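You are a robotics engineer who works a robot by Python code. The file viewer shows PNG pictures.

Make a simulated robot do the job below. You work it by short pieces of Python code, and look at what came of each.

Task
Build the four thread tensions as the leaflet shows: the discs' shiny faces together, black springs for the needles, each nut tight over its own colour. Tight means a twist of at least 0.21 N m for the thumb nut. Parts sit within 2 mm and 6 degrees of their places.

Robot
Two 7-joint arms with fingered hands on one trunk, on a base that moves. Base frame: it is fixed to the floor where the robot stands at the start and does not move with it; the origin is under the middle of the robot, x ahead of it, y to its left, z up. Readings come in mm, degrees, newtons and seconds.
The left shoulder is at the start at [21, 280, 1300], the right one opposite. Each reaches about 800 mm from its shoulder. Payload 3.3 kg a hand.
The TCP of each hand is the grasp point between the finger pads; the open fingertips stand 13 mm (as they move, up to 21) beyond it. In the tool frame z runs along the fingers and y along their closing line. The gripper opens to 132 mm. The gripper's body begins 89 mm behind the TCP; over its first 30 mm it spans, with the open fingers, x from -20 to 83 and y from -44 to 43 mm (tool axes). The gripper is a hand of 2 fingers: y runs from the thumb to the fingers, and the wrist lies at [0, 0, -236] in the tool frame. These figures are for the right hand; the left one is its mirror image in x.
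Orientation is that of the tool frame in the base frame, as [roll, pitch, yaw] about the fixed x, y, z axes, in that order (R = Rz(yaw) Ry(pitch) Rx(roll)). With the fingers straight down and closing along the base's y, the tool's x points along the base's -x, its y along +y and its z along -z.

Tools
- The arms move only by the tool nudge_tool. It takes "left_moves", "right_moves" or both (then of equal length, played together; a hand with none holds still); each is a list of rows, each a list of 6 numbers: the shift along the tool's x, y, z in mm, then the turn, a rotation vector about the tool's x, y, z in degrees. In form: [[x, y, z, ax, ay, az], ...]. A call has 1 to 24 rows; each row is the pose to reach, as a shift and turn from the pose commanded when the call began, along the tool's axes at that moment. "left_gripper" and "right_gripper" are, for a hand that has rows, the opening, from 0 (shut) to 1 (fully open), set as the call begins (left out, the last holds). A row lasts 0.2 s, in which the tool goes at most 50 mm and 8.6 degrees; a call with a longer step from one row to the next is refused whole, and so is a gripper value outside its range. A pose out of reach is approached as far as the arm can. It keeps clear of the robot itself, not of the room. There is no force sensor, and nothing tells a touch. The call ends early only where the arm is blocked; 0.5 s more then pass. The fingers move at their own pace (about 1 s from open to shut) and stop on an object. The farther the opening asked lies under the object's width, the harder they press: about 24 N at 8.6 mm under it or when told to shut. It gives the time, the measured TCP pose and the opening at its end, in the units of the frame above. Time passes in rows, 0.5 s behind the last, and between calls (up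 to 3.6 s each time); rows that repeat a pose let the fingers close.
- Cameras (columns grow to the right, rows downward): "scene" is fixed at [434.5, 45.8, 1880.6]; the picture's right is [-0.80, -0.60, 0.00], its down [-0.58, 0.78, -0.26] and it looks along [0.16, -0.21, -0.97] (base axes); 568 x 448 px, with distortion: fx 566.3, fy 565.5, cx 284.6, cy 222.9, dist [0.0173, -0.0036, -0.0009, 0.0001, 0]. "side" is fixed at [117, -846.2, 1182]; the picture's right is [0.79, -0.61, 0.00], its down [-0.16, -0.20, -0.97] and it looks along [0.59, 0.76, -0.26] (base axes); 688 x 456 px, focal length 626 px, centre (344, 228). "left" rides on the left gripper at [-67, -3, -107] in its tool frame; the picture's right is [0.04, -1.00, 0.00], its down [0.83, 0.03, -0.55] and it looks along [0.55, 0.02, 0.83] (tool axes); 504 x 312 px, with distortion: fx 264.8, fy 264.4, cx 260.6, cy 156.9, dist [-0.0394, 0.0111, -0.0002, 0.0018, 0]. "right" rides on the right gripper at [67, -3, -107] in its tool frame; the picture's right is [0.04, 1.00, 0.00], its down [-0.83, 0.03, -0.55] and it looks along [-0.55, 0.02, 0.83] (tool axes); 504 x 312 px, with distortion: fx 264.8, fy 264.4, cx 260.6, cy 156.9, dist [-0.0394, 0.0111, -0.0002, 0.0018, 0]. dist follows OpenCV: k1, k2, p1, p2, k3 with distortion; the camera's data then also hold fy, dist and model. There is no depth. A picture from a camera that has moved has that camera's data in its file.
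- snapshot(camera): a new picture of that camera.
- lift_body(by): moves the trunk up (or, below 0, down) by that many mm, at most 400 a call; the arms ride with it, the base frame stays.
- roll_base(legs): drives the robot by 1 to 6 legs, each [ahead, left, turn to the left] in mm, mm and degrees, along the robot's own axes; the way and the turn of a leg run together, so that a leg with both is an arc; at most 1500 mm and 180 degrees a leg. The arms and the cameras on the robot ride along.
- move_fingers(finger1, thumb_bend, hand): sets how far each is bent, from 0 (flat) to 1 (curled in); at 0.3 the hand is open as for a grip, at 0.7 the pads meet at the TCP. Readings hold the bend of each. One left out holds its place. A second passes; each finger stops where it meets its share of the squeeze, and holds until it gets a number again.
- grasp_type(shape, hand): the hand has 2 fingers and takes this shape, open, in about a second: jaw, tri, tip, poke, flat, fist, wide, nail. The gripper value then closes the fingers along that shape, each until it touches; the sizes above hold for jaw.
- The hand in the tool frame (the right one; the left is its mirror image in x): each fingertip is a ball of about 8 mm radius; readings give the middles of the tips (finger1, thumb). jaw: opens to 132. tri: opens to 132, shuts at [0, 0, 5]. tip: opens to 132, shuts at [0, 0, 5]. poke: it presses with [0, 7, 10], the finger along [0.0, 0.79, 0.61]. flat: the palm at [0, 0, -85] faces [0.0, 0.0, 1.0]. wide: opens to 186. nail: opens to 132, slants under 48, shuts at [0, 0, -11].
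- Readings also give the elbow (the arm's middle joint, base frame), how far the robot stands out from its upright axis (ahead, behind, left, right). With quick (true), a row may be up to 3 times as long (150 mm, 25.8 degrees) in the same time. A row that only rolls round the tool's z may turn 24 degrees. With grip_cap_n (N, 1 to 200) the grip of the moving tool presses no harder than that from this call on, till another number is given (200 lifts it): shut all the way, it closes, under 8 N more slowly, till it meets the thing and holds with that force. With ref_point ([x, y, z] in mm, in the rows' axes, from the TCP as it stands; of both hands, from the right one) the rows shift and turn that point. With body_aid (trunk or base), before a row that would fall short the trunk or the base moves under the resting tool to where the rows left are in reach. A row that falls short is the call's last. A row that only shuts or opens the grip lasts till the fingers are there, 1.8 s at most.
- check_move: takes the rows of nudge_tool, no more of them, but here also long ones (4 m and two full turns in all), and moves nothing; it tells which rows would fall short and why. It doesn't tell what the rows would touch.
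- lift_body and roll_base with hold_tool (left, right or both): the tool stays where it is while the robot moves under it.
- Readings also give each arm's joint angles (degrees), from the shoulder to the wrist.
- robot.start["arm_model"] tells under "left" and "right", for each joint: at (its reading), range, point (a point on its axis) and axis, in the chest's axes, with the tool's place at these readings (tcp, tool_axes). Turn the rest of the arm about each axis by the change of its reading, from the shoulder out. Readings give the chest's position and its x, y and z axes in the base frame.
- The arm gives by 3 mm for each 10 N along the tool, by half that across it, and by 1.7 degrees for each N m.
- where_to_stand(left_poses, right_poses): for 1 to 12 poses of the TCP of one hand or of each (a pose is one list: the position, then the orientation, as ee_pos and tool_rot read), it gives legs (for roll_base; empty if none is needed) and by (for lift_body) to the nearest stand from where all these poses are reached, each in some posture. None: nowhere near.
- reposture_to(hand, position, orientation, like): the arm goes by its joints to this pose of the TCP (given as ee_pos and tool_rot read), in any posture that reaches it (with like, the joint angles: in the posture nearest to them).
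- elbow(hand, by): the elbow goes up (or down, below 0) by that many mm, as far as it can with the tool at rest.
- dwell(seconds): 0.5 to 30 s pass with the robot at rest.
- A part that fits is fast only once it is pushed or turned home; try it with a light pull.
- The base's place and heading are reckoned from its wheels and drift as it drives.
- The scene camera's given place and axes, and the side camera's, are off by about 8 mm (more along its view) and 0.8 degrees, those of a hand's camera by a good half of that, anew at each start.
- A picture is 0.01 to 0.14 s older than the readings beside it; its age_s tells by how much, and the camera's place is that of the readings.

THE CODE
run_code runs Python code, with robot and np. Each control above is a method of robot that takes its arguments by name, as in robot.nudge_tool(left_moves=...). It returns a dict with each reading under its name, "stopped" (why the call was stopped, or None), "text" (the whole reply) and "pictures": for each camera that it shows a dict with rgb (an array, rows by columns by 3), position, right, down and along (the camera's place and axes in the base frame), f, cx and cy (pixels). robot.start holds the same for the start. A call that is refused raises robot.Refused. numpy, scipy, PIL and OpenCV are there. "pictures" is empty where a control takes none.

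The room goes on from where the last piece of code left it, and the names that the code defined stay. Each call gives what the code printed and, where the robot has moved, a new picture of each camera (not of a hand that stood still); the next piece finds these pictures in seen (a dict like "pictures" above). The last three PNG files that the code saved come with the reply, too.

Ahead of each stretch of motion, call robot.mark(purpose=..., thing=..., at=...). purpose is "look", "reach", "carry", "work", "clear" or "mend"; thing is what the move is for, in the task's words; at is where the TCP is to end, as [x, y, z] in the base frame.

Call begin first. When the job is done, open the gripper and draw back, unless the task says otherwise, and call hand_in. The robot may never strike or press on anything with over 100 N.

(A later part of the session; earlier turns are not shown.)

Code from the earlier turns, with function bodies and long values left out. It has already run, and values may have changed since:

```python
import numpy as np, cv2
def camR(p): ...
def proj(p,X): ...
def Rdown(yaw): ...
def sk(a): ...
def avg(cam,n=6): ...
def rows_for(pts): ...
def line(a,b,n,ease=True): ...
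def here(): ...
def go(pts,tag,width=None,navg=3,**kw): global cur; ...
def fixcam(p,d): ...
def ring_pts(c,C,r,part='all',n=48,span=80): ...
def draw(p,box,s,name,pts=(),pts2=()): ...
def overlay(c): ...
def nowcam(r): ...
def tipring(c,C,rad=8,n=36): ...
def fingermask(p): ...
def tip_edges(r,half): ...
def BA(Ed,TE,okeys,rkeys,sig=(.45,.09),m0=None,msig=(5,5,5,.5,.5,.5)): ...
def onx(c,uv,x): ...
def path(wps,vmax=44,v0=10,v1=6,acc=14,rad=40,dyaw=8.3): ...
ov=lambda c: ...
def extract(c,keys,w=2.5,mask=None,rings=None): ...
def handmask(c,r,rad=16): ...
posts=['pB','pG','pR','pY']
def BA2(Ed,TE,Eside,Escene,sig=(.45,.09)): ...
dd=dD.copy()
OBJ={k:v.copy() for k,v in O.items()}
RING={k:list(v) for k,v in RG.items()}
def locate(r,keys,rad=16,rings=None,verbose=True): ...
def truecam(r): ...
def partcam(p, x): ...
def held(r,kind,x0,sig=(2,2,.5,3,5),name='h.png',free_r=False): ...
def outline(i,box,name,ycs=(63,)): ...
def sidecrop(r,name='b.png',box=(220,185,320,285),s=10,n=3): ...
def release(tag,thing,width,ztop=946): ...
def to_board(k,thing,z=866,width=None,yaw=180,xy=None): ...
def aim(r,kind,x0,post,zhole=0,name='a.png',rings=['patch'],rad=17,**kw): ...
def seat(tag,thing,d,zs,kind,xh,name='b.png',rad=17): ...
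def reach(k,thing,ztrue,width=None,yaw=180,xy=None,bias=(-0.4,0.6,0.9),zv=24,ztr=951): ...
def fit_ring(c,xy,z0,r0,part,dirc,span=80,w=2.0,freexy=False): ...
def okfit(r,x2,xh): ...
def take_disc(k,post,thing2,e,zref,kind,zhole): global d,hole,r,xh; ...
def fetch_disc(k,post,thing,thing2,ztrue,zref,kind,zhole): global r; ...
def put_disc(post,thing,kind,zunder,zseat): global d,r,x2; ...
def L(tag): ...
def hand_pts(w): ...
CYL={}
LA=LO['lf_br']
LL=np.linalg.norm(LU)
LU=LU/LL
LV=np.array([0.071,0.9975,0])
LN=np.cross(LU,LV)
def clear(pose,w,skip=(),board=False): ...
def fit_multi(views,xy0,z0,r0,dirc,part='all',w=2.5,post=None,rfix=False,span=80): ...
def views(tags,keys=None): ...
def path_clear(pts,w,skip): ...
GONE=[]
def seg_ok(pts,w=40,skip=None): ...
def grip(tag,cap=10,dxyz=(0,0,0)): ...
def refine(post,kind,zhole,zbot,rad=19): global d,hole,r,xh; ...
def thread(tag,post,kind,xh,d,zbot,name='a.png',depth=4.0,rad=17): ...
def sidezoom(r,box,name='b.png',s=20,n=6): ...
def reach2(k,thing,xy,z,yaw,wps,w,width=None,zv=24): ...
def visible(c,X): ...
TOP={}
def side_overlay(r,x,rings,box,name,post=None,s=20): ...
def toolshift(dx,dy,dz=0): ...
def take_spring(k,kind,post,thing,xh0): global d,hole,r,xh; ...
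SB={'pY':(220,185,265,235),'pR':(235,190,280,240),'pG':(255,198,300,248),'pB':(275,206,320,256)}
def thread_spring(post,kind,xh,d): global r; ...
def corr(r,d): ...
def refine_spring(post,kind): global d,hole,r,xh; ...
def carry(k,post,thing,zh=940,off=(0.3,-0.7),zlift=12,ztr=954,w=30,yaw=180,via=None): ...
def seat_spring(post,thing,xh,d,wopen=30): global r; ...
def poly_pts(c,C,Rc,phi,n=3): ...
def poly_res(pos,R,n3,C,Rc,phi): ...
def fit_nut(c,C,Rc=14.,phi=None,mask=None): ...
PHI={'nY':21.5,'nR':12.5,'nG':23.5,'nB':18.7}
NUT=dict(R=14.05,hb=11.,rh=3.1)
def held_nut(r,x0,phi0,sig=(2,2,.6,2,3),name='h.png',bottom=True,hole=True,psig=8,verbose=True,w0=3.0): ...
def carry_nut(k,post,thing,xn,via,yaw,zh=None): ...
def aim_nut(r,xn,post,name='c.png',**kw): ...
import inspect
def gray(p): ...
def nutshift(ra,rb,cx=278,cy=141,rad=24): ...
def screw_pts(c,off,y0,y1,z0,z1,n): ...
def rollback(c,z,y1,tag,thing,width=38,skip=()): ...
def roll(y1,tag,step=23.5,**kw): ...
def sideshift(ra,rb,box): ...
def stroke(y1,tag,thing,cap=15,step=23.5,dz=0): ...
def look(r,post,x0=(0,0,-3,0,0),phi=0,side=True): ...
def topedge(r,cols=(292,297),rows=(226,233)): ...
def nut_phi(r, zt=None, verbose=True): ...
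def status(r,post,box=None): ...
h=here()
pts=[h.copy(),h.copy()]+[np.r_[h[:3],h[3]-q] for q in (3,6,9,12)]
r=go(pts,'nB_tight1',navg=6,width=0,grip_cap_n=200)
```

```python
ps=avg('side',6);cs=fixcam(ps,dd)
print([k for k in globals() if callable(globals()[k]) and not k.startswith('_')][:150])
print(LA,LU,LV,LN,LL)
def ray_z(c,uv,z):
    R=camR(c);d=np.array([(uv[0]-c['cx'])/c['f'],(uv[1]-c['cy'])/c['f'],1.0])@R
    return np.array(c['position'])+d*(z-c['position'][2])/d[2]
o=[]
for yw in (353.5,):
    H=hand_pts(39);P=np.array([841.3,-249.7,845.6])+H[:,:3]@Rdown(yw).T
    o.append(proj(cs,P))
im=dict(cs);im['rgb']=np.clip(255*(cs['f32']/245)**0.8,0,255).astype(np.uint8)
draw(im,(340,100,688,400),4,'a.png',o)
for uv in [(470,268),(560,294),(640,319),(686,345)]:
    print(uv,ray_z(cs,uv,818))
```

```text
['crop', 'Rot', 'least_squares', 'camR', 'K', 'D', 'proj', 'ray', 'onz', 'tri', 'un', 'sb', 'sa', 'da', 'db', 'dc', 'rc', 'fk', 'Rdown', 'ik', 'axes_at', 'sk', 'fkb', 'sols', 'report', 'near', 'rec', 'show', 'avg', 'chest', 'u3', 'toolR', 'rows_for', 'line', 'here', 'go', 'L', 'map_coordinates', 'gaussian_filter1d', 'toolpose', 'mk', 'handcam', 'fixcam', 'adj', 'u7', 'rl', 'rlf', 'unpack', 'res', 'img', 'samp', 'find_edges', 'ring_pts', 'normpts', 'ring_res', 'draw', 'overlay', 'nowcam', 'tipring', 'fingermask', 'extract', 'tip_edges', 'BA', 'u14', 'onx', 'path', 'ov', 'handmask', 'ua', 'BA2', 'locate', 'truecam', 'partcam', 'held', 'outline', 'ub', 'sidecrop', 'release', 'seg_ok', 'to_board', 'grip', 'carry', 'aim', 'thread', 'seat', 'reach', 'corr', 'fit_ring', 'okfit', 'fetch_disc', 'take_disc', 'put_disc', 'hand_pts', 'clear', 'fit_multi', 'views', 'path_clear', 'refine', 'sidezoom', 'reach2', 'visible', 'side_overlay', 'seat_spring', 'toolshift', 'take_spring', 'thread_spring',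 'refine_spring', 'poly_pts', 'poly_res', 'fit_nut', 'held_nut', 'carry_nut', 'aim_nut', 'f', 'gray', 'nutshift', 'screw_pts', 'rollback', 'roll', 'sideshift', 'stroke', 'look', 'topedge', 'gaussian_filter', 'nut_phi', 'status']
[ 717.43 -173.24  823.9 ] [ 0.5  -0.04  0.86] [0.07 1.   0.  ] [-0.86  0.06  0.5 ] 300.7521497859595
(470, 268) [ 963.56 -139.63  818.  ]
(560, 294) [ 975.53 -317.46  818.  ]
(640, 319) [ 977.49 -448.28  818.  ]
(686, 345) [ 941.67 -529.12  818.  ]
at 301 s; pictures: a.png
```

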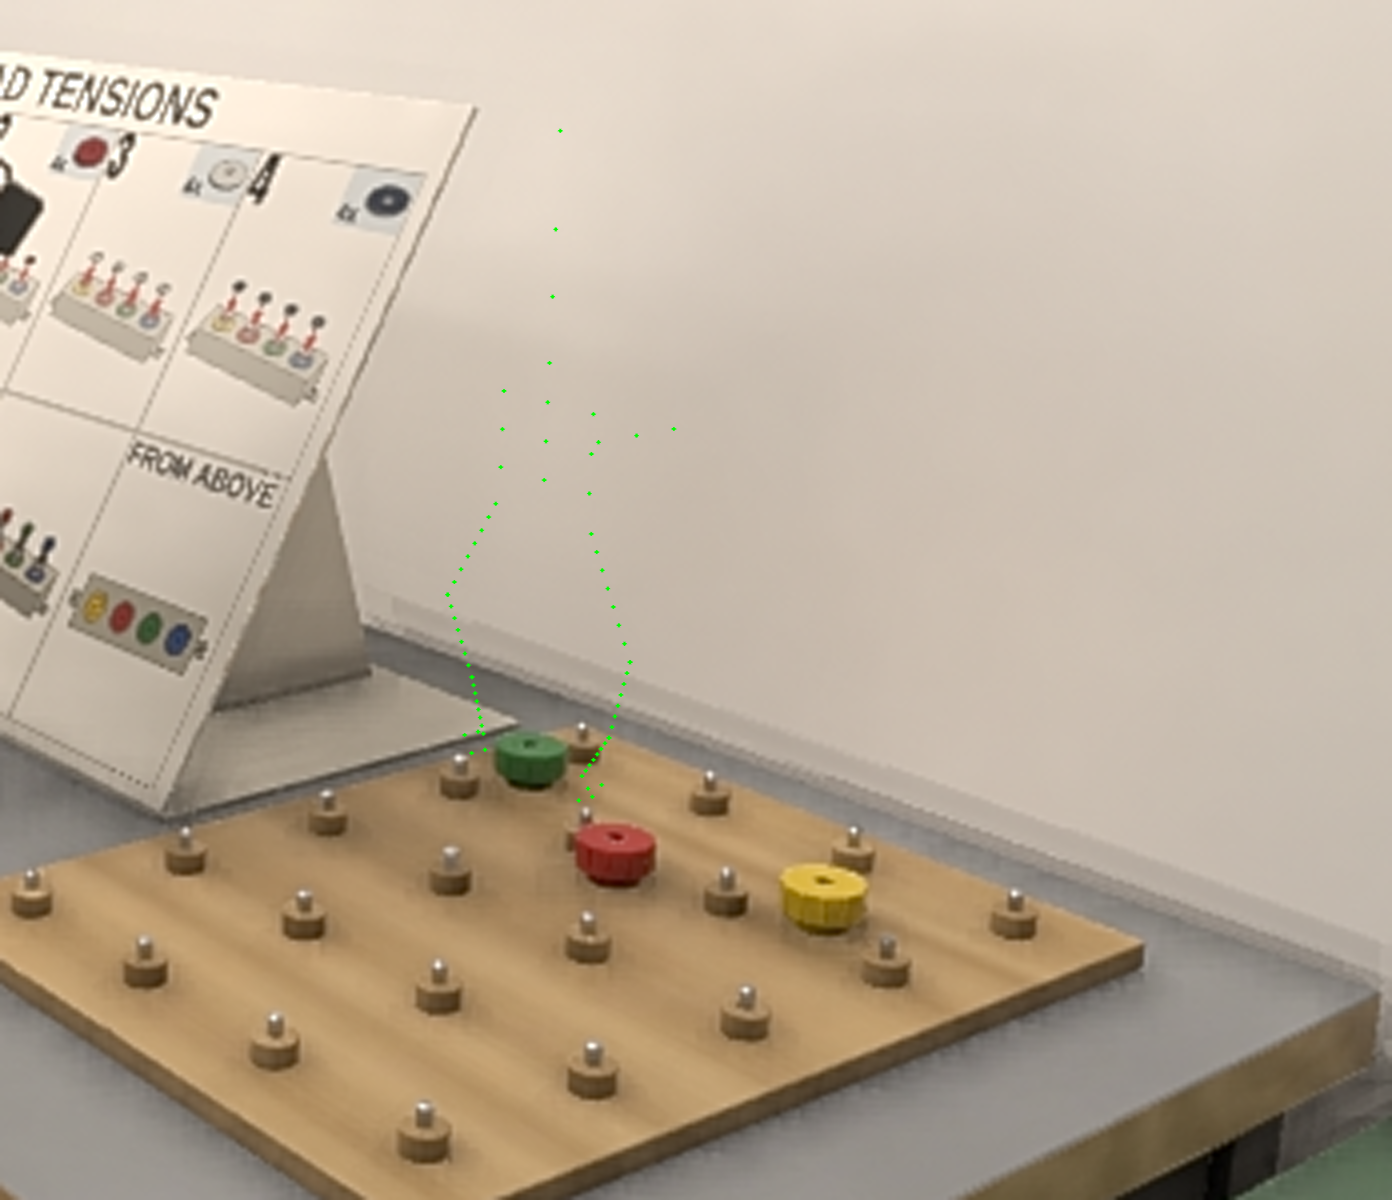

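```python
q=L('at_nB');print(q['pictures'].keys())
corner=LA+LL*LU;print(corner)
th=np.linspace(0,2*np.pi,48)
def rings(c,xy,rad=52):
    return [proj(c,np.c_[xy[0]+rad*np.cos(th),xy[1]+rad*np.sin(th),z+0*th]) for z in (846+236,)]
edge=LA+np.linspace(0,LL,30)[:,None]*LU
c1=fixcam(q['pictures']['side'],dd)
draw(c1,(380,20,600,260),5,'a.png',rings(c1,(788.3,-245.9)),[proj(c1,edge)])
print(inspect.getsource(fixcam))
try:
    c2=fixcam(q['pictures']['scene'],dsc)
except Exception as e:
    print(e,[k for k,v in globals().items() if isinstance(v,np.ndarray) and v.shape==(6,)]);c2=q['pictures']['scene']
draw(c2,(90,0,290,180),6,'b.png',rings(c2,(788.3,-245.9)),[proj(c2,edge)])
```

```text
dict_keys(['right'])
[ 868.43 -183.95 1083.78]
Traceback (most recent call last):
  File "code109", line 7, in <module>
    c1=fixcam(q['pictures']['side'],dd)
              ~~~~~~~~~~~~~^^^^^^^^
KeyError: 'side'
at 301 s; pictures: none, as the robot has not moved
```

```python
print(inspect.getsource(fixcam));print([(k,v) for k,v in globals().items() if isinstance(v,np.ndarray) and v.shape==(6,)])
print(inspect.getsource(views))
xy=here()[:2];z0=here()[2]
def rings(c,xy,z0,rad=52):
    return [proj(c,np.c_[xy[0]+rad*np.cos(th),xy[1]+rad*np.sin(th),z+0*th]) for z in (z0+236,)]
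c1=fixcam(avg('side',4),dd)
draw(c1,(200,0,480,260),4,'a.png',rings(c1,xy,z0),[proj(c1,edge)])
c2=avg('scene',4)
draw(c2,(90,60,290,300),5,'b.png',rings(c2,xy,z0),[proj(c2,edge)])
am=robot.start['arm_model']['right']
print(am)
```

```text
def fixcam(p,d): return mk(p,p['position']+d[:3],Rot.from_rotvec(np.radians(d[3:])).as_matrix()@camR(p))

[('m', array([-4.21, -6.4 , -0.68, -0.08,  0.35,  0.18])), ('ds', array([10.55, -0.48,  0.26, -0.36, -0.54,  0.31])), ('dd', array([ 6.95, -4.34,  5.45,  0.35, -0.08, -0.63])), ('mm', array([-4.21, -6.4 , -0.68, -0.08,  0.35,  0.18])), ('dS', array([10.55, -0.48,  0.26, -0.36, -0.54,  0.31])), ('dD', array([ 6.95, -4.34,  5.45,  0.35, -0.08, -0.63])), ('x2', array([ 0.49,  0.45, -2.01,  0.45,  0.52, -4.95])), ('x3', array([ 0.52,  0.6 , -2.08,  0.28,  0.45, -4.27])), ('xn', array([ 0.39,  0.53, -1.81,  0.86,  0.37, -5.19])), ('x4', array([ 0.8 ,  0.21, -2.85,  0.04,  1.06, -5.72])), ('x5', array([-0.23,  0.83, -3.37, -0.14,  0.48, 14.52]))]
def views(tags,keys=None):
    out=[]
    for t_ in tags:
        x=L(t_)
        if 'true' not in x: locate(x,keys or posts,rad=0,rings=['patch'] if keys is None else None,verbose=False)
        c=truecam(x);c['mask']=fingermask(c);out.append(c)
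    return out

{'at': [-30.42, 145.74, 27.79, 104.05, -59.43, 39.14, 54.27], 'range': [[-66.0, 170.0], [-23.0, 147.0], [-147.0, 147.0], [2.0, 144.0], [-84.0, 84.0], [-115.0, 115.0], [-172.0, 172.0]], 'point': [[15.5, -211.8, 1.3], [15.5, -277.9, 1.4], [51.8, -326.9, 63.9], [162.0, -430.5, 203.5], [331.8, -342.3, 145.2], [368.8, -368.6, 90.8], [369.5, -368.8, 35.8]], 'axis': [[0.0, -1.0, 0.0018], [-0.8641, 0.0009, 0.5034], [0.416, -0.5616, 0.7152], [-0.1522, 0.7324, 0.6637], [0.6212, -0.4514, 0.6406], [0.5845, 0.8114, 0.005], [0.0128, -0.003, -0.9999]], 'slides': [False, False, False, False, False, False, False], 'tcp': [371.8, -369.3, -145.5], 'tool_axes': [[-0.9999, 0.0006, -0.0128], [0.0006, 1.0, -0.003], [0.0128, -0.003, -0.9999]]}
at 301 s; pictures: a.png, b.png
```

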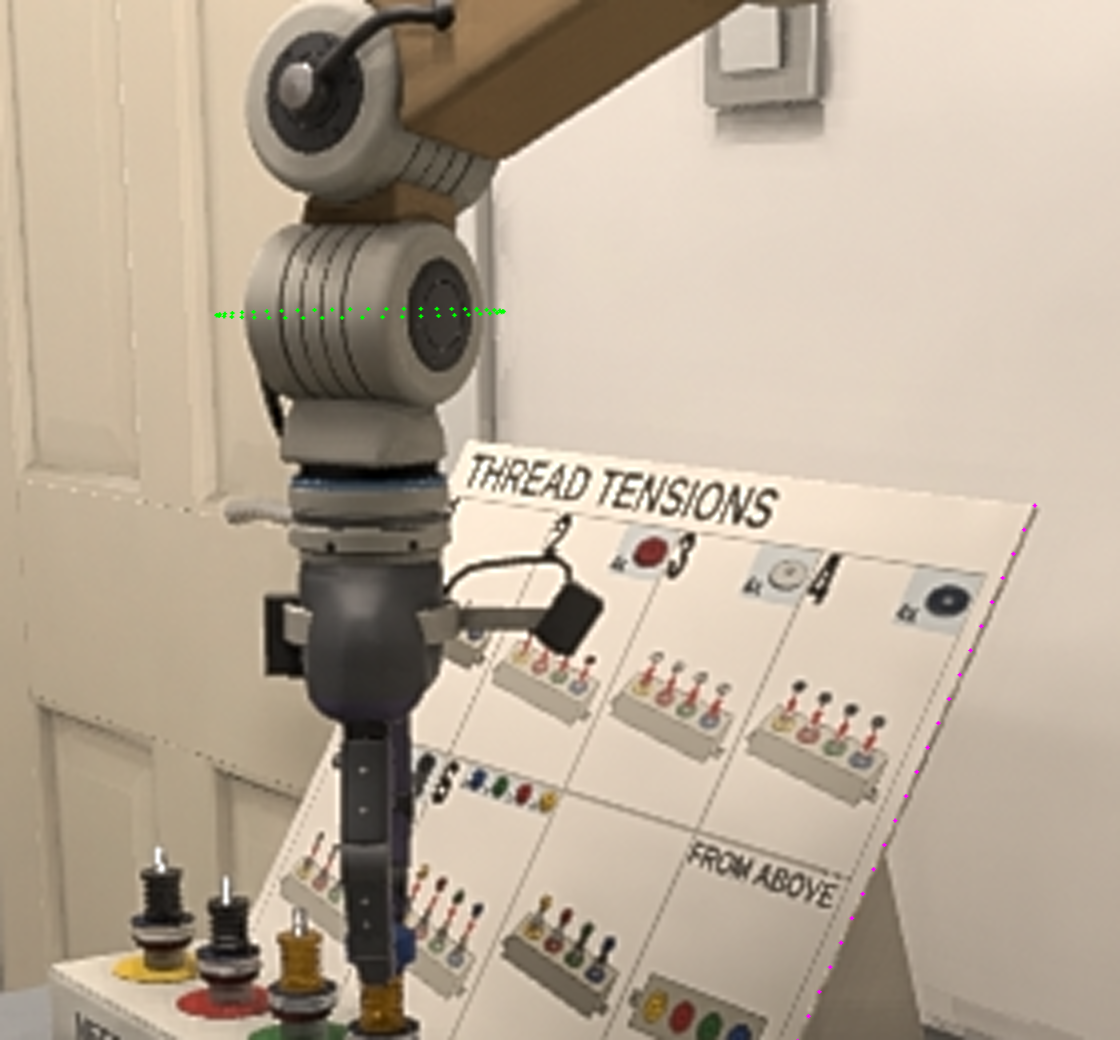

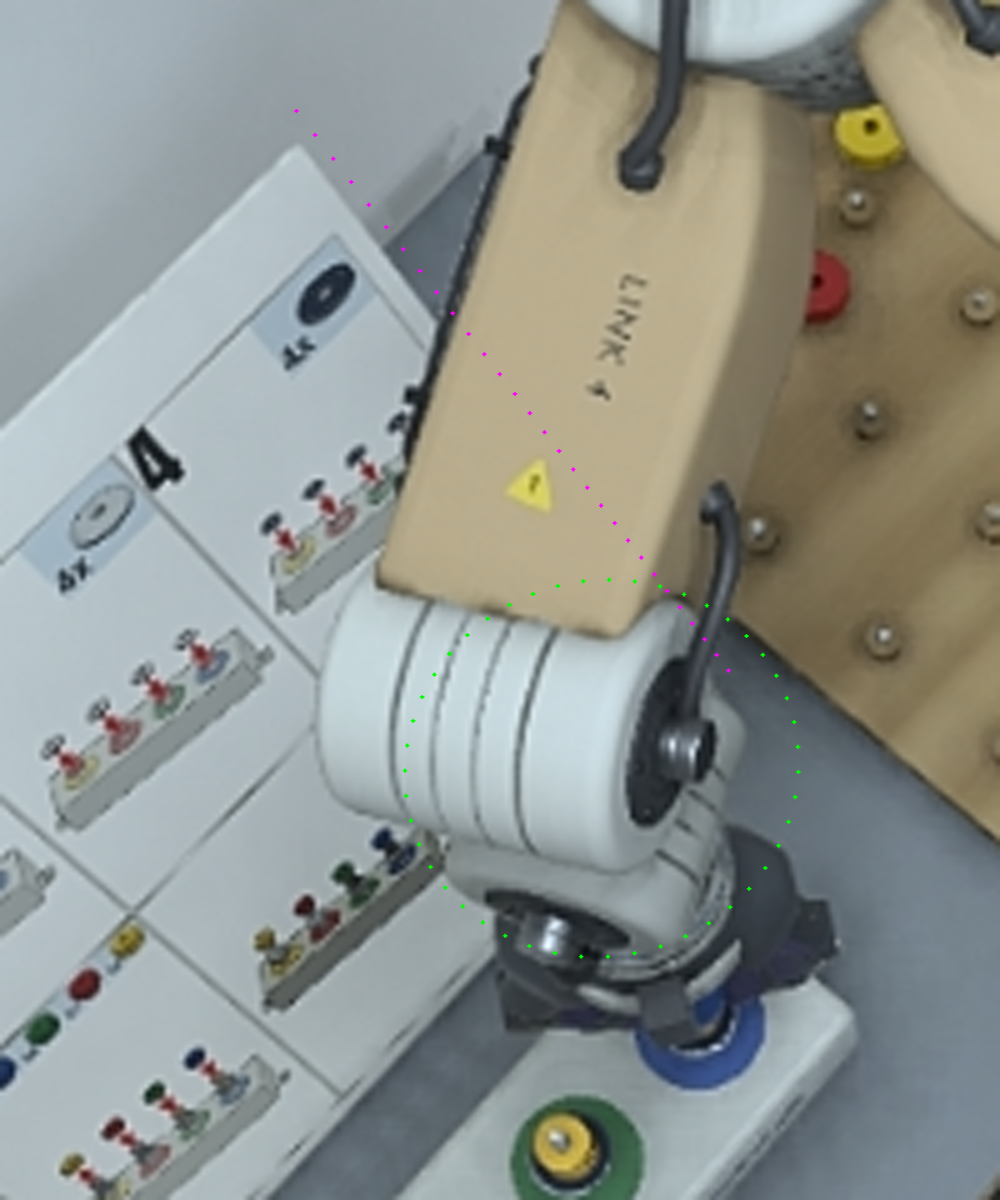

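```python
r=release('rel_nB','blue nut',39,ztop=950)
locate(r,posts,rings=['patch'],rad=20)
print('world phase',None)
sidezoom(r,SB['pB'],'b.png',20,12);print(topedge(r,rows=(226,235)))
GONE.append('nG')
x,y=TOP['nG'][:2]+[0.9,0.1]
r=reach2('nG','green nut',(x,y),845.8,323.5,[[648,-100,962,320],[745,-255,940,322],[x-6,y-8,900,323.5]],39)
xg=held_nut(r,[0,0,0.3,0,0],0,sig=(2,2,.5,.3,.3),name='c.png',w0=4)
```

```text
rel_nB t 303.0 stop None cmd [638.   -62.71 950.   319.  ] err [0.   1.21 0.7 ] rot [-179.9, 0.2, -41.2] w 39.0 tips [[-1.2, 27.9, 5.4], [0.1, -27.9, 4.3]] q [  99   38 -116  124  -69   -5  -26] cz 1306.3
locate n 56 rms 0.62 true [637.38 -62.25 950.64] true-cmd [-0.62  0.46  0.64] rot [ 0.14  0.11 -0.16]
world phase None
[60.74 58.03 61.08 77.   72.89 66.72 46.32 57.01 59.76]
clearance (11.3, 'peg6', (np.float64(841.0), np.float64(-250.0), np.float64(846.0), np.float64(324.0)))
at_nG t 306.3 stop None cmd [ 841.3  -249.72  845.8   323.5 ] err [-1.3  -1.78  0.9 ] rot [-180.0, 0.2, -36.7] w 39.0 tips [[-1.2, 27.9, 5.4], [0.1, -27.9, 4.3]] q [  83   52 -125   62  -52   14  -97] cz 1306.6
nut in hand [-0.41 -1.3  -0.19 -0.1   1.89 -2.82] rms 1.15 [-0.13, 0.28, 0.21]
at 306 s; pictures: scene, right, side, b.png, c.png
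```

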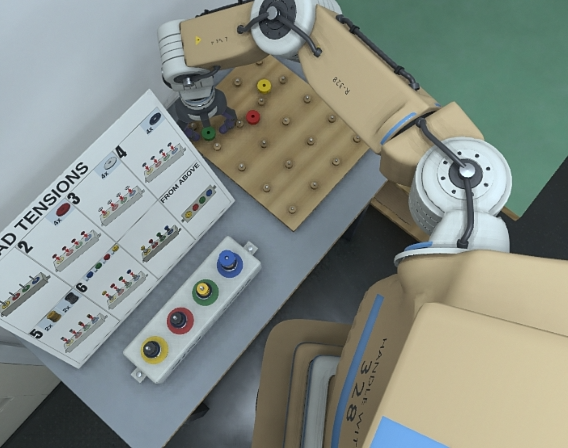

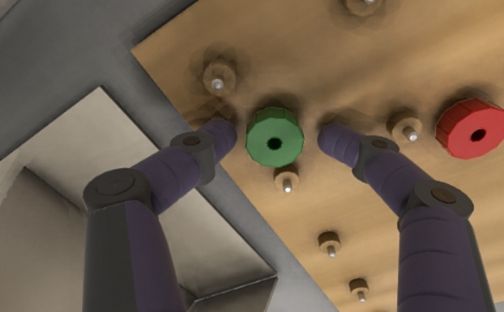

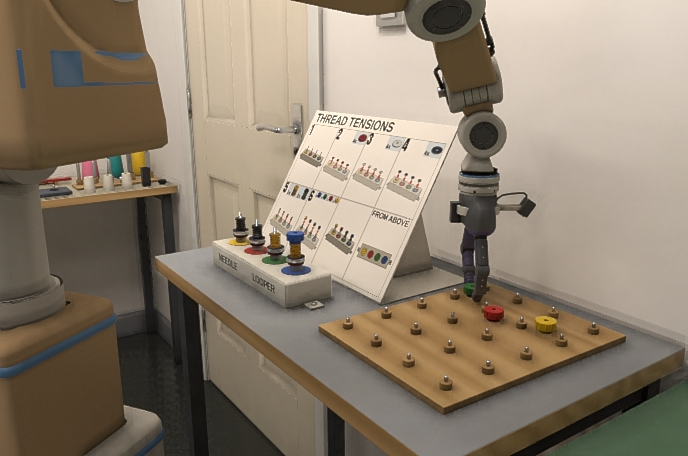

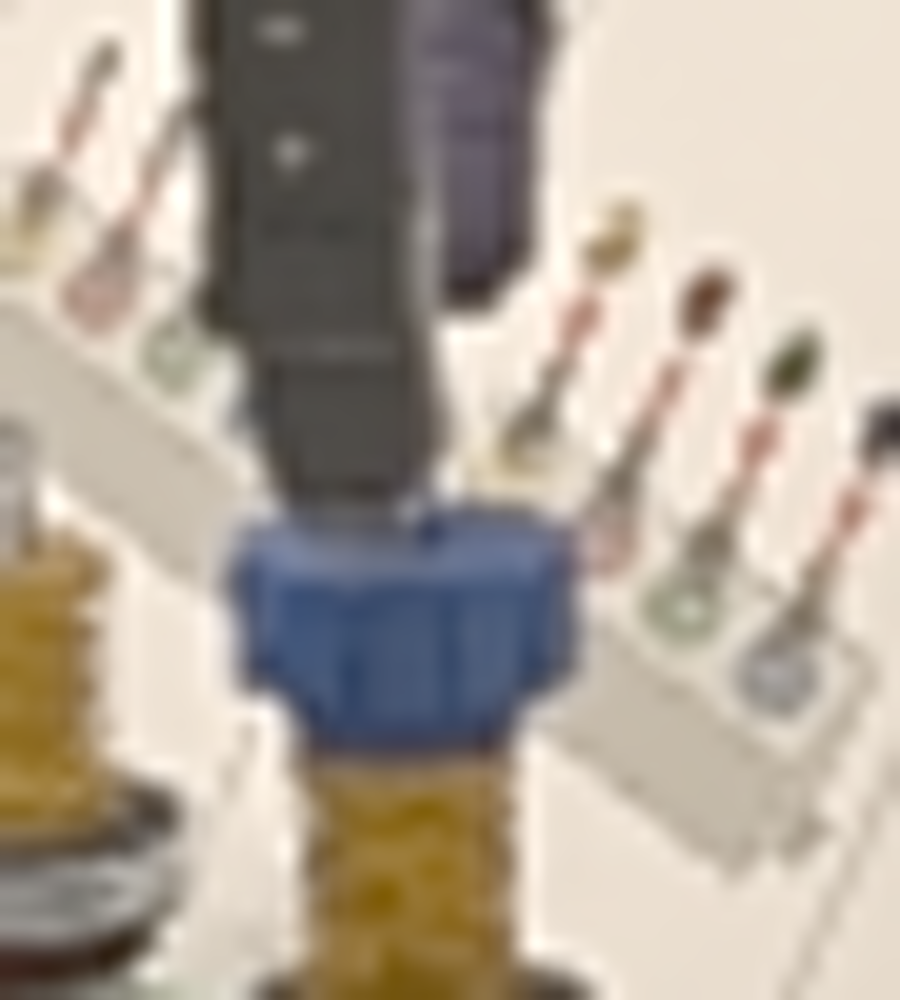

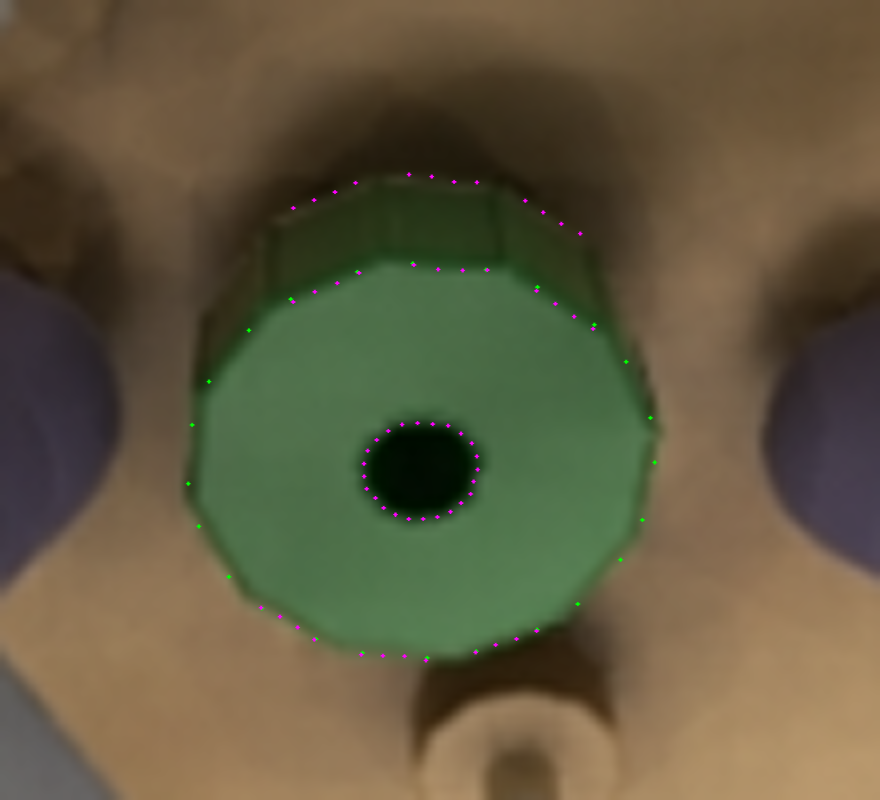

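```python
h=here();h[:3]+=toolshift(-0.4,-0.4,0);h[3]-=2
robot.mark(purpose='reach',thing='green nut',at=list(h[:3]))
r=go([h,h,h],'grip_nG',width=0,grip_cap_n=15,navg=4)
xg=held_nut(r,[0,0.3,-2,0,0],0,sig=(1.5,1.5,.6,1,1.5),name='c.png')
print(nut_phi(r,-2))
```

```text
grip_nG t 307.9 stop None cmd [ 841.22 -249.16  845.8   321.5 ] err [-0.72 -2.64  0.6 ] rot [179.9, 0.2, -38.4] w 20.6 tips [[0.0, 17.9, 4.4], [-0.3, -18.8, 4.7]] q [  83   52 -124   62  -52   14  -96] cz 1306.6
nut in hand [-0.11  0.17 -2.55 -0.34  3.12 -2.48] rms 0.81 [-0.07, 0.11, 0.23]
(np.float64(-4.75), np.float64(102.7), np.float64(148.4))
at 308 s; pictures: scene, right, side, c.png
```

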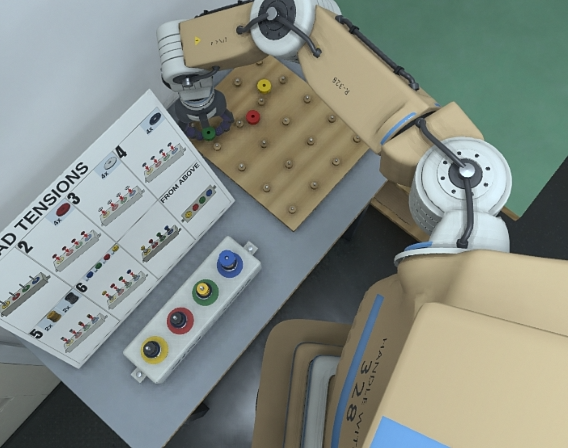

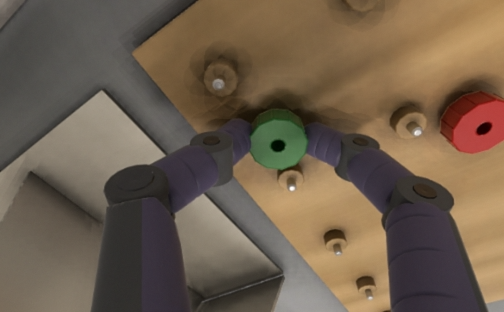

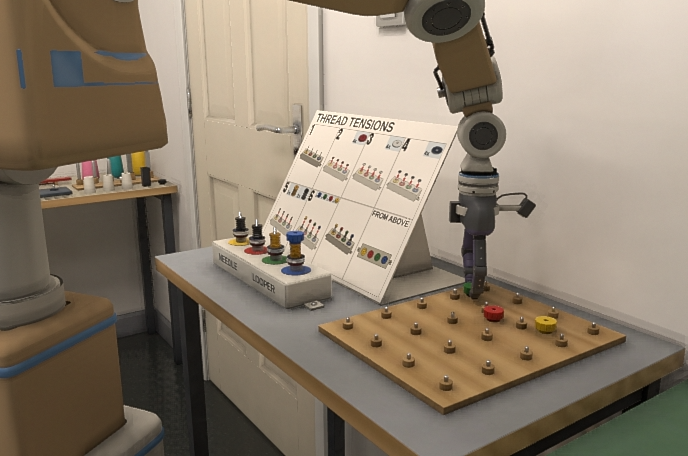

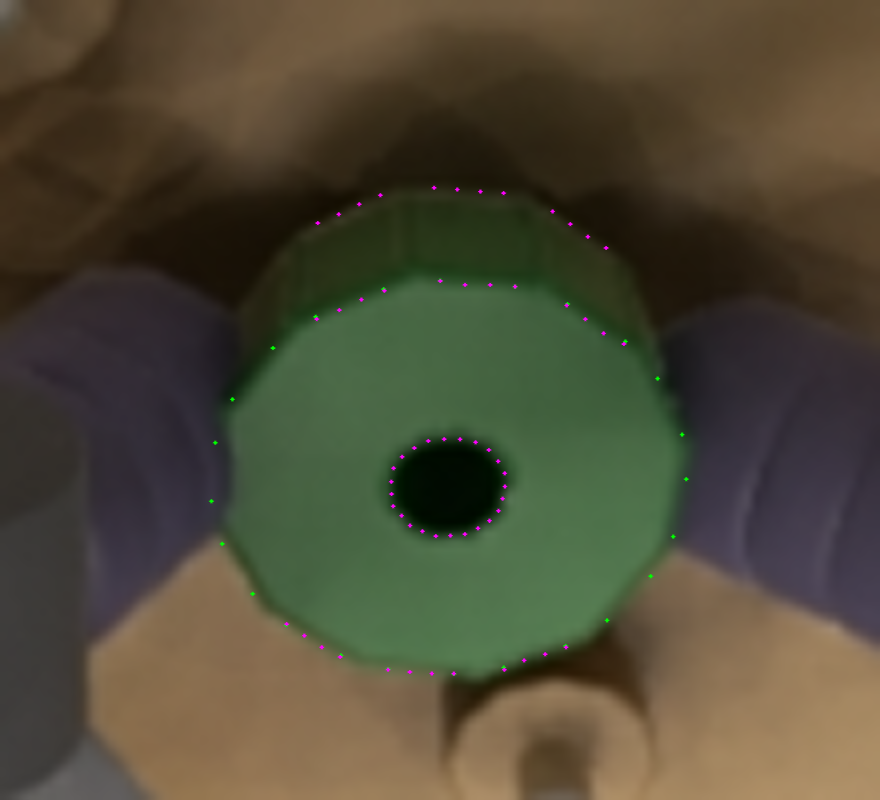

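```python
r=carry_nut('nG','pG','green nut',xg,[[815,-265,900,338],[738,-248,942,368],[655,-105,968,415],[642,-18,962,446]],455)
xg1,d=aim_nut(r,xg,'pG')
side_overlay(r,xg1,[(0,14),(-11,14),(-16,9)],SB['pG'],'b.png','pG')
print(nut_phi(r,-2.4))
```

```text
20 rows
clearance (11.2, 'peg6', (np.float64(841.0), np.float64(-249.0), np.float64(847.0), np.float64(322.0)))
hov_pG_nG t 313.2 stop None cmd [641.68   3.21 941.02 455.  ] err [1.02 1.09 0.28] rot [179.9, -0.1, 95.0] w 20.6 tips [[0.0, 17.9, 4.4], [-0.2, -17.5, 4.2]] q [  98   25 -117  111  -65   -2 -161] cz 1305.7
locate n 32 rms 0.67 true [640.79   2.66 941.29] true-cmd [-0.89 -0.55  0.28] rot [ 0.02 -0.   -0.05]
nut in hand [ 0.19  0.21 -2.68  3.15  1.71 -9.03] rms 0.95 [0.06, 0.01, -0.02]
nut top [640.98   2.86 943.98] bottom [640.07   3.27 928.01] correction [ 1.38 -0.16]
(np.float64(0.5), np.float64(130.4), np.float64(161.2))
at 313 s; pictures: scene, right, side, c.png, b.png
```

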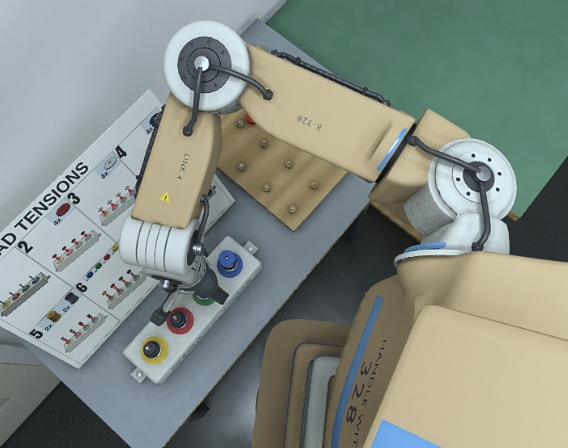

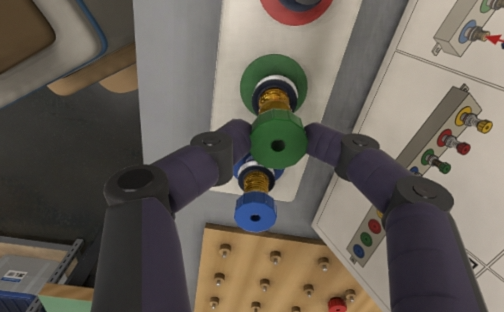

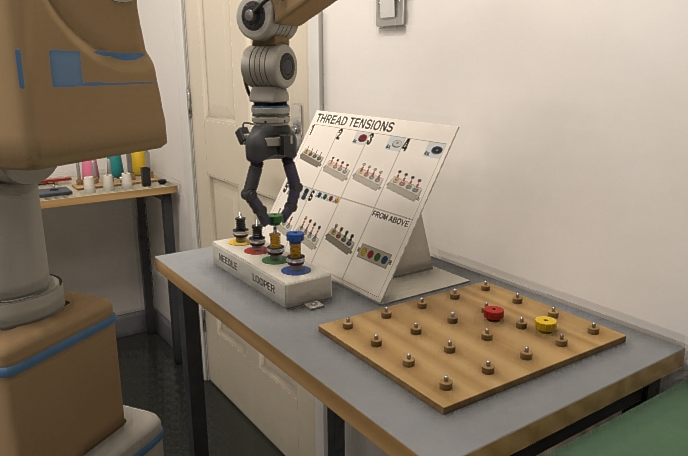

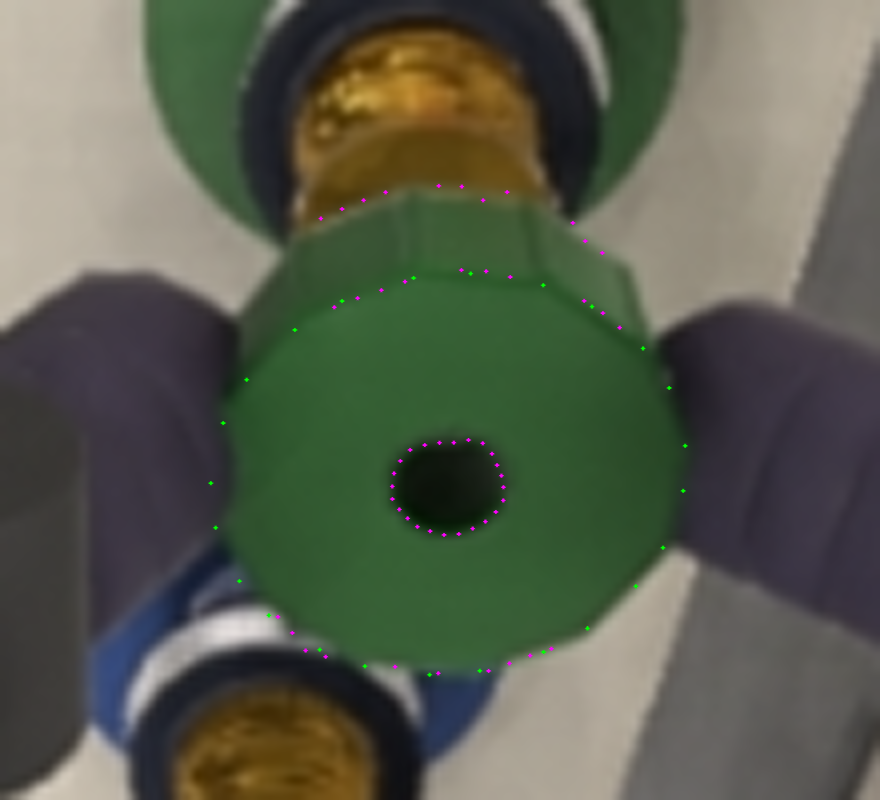

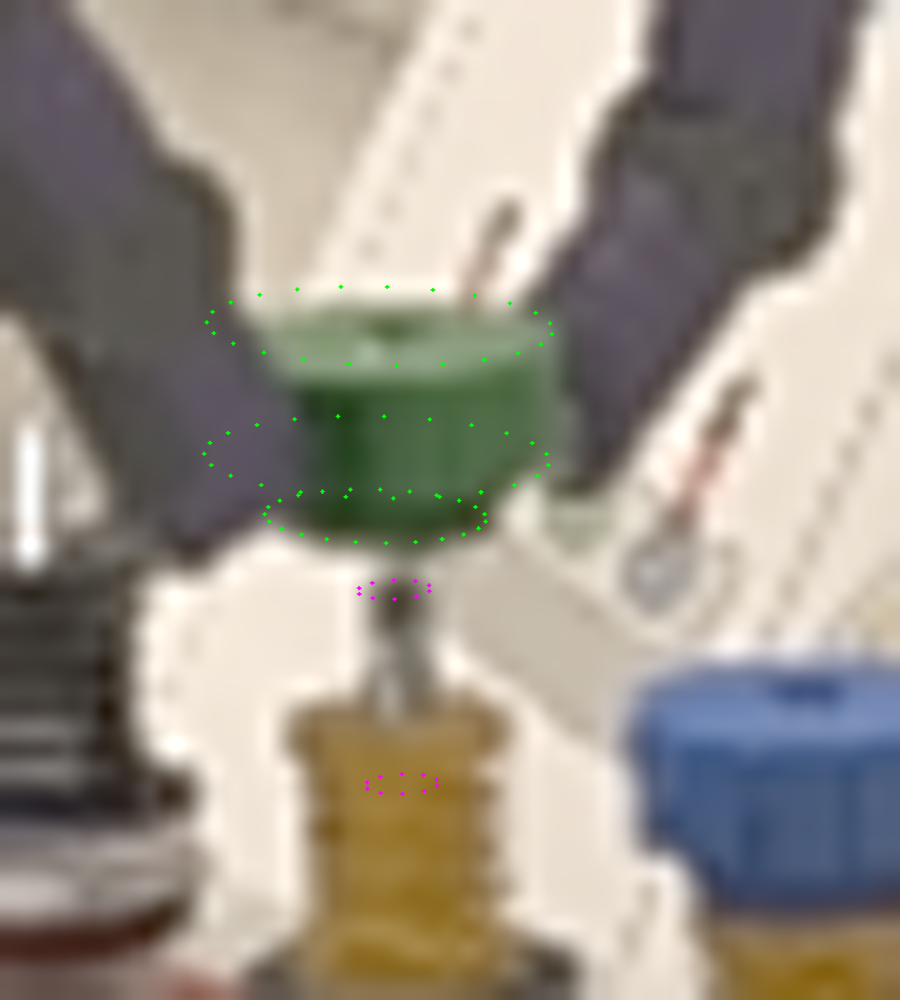

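```python
print(RING)
xg=np.array([-0.4,0.05,-1.6,0,0.5,-6])
tp,tR=r['true'];d=OBJ['pG']-(tp+tR@xg[:3])[:2];print(d,corr(r,d))
h=here();t=h.copy();t[:2]+=corr(r,d);t[2]=937.6
r=go(line(h,t,3),'tip_nG',navg=5)
tp,tR=locate(r,posts,rings=['patch'],rad=20)
print('nut',tp+tR@xg[:3],'post',OBJ['pG'],nutshift(L('hov_pG_nG'),r))
side_overlay(r,xg,[(0,14),(-11,14),(-16,9)],SB['pG'],'b.png','pG')
c=truecam(r)
draw(r['pictures']['right'],(212,40,342,200),7,'c.png',[ring_pts(c,np.r_[OBJ['pG'],z],rad,n=30)[0] for z,rad in ((911,10),)],[poly_pts(partcam(r['pictures']['right'],xg),np.zeros(3),NUT['R'],xg[5],2)[0]])
```

```text
{'w_top': [np.float64(842.3297380634377), np.float64(12.833676459722529)], 'w_bot': [np.float64(838.1264810631473), np.float64(12.740940122686224)], 's_rim': [np.float64(839.7205264311635), np.float64(14.57951138128223)], 'd_top': [np.float64(840.7678489078407), np.float64(14.410648154753606)], 'patch': [np.float64(865.6464526697182), np.float64(23.899060238813423)], 'collar': [np.float64(876.8653519070838), np.float64(10.063043216532)]}
[0.58 0.84] [0.35 0.52]
tip_nG t 314.2 stop None cmd [642.03   3.72 937.6  455.  ] err [-0.13 -0.02 -0.9 ] rot [179.9, -0.1, 95.0] w 20.6 tips [[0.0, 17.9, 4.4], [-0.2, -17.5, 4.2]] q [  98   24 -117  110  -65   -2 -161] cz 1305.7
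locate n 40 rms 0.40 true [641.5    3.36 937.37] true-cmd [-0.54 -0.36 -0.23] rot [ 0.03 -0.1  -0.07]
nut [641.58   2.96 938.97] post [641.45   3.11] [0.01 0.01 0.01 0.01 1.  ]
at 314 s; pictures: scene, right, side, b.png, c.png
```

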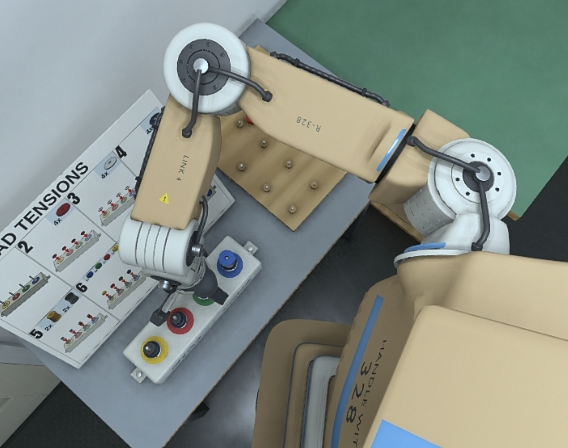

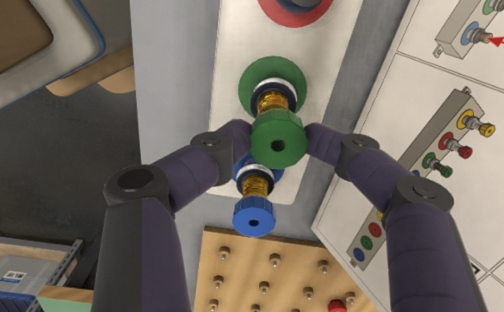

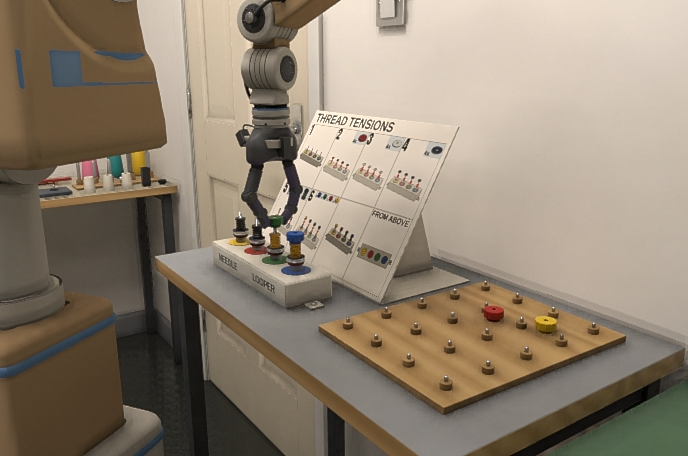

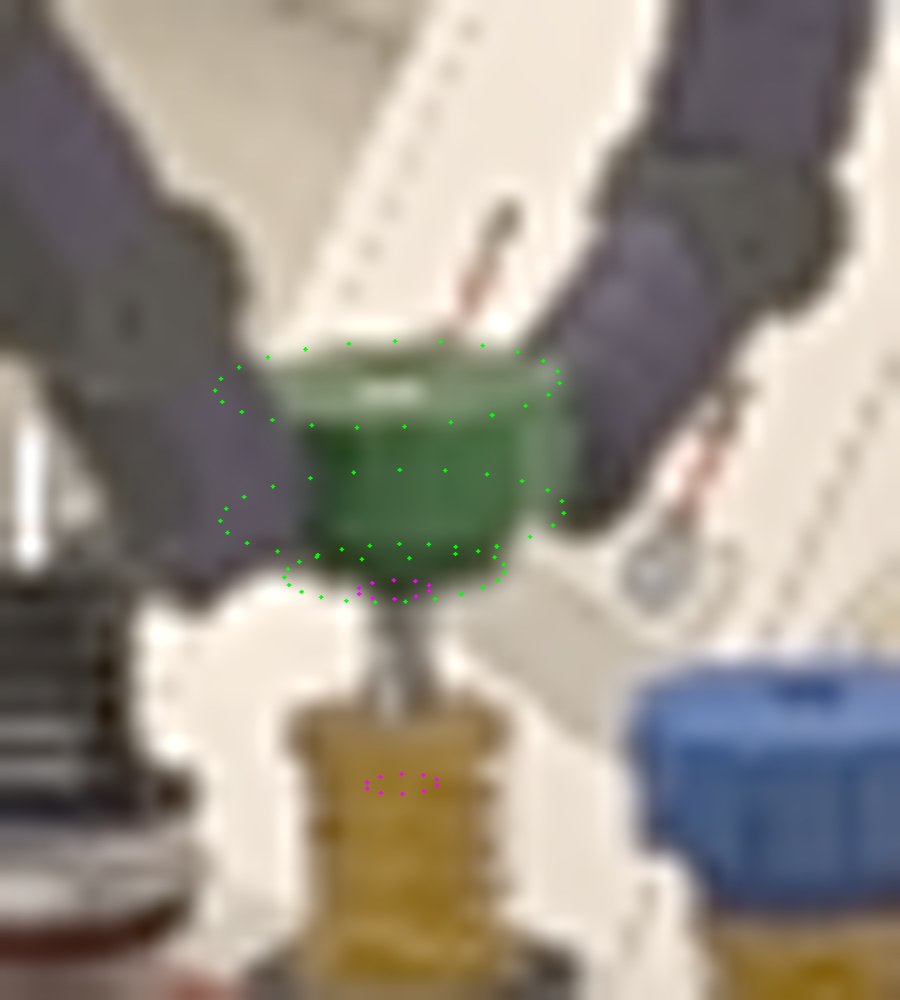

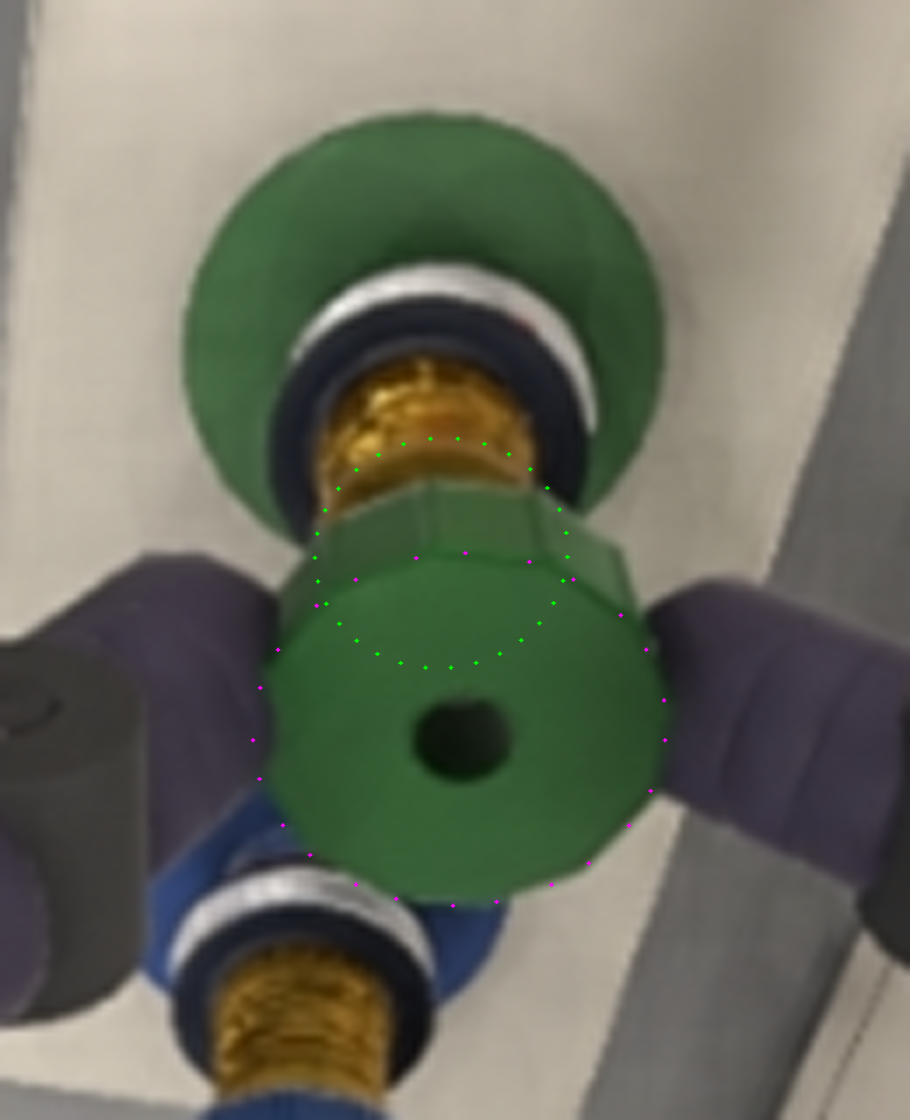

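```python
h=here();t=h.copy();t[2]=928.2;t[0]-=0.1;t[1]+=0.05
robot.mark(purpose='carry',thing='green nut down to the thread of the green post',at=list(t[:3]))
r=go(line(h,t,7),'on_nG',navg=5)
tp,tR=locate(r,posts,rings=['patch'],rad=20)
print('nut',tp+tR@xg[:3],'post',OBJ['pG'],nutshift(L('tip_nG'),r))
side_overlay(r,xg,[(0,14),(-11,14),(-16,9)],SB['pG'],'b.png','pG')
draw(r['pictures']['right'],(222,85,332,185),8,'c.png')
```

```text
on_nG t 315.8 stop None cmd [641.93   3.77 928.2  455.  ] err [ 0.47 -0.47 -0.2 ] rot [-180.0, 0.0, 95.1] w 20.6 tips [[0.0, 17.9, 4.4], [-1.1, -18.7, 4.2]] q [  97   24 -118  109  -64   -3 -162] cz 1305.7
locate n 41 rms 0.55 true [641.22   3.09 928.75] true-cmd [-0.71 -0.69  0.55] rot [ 0.02 -0.01  0.02]
nut [641.3    2.69 930.35] post [641.45   3.11] [-0.    0.66 -0.31  0.01  0.97]
at 316 s; pictures: scene, right, side, b.png, c.png
```

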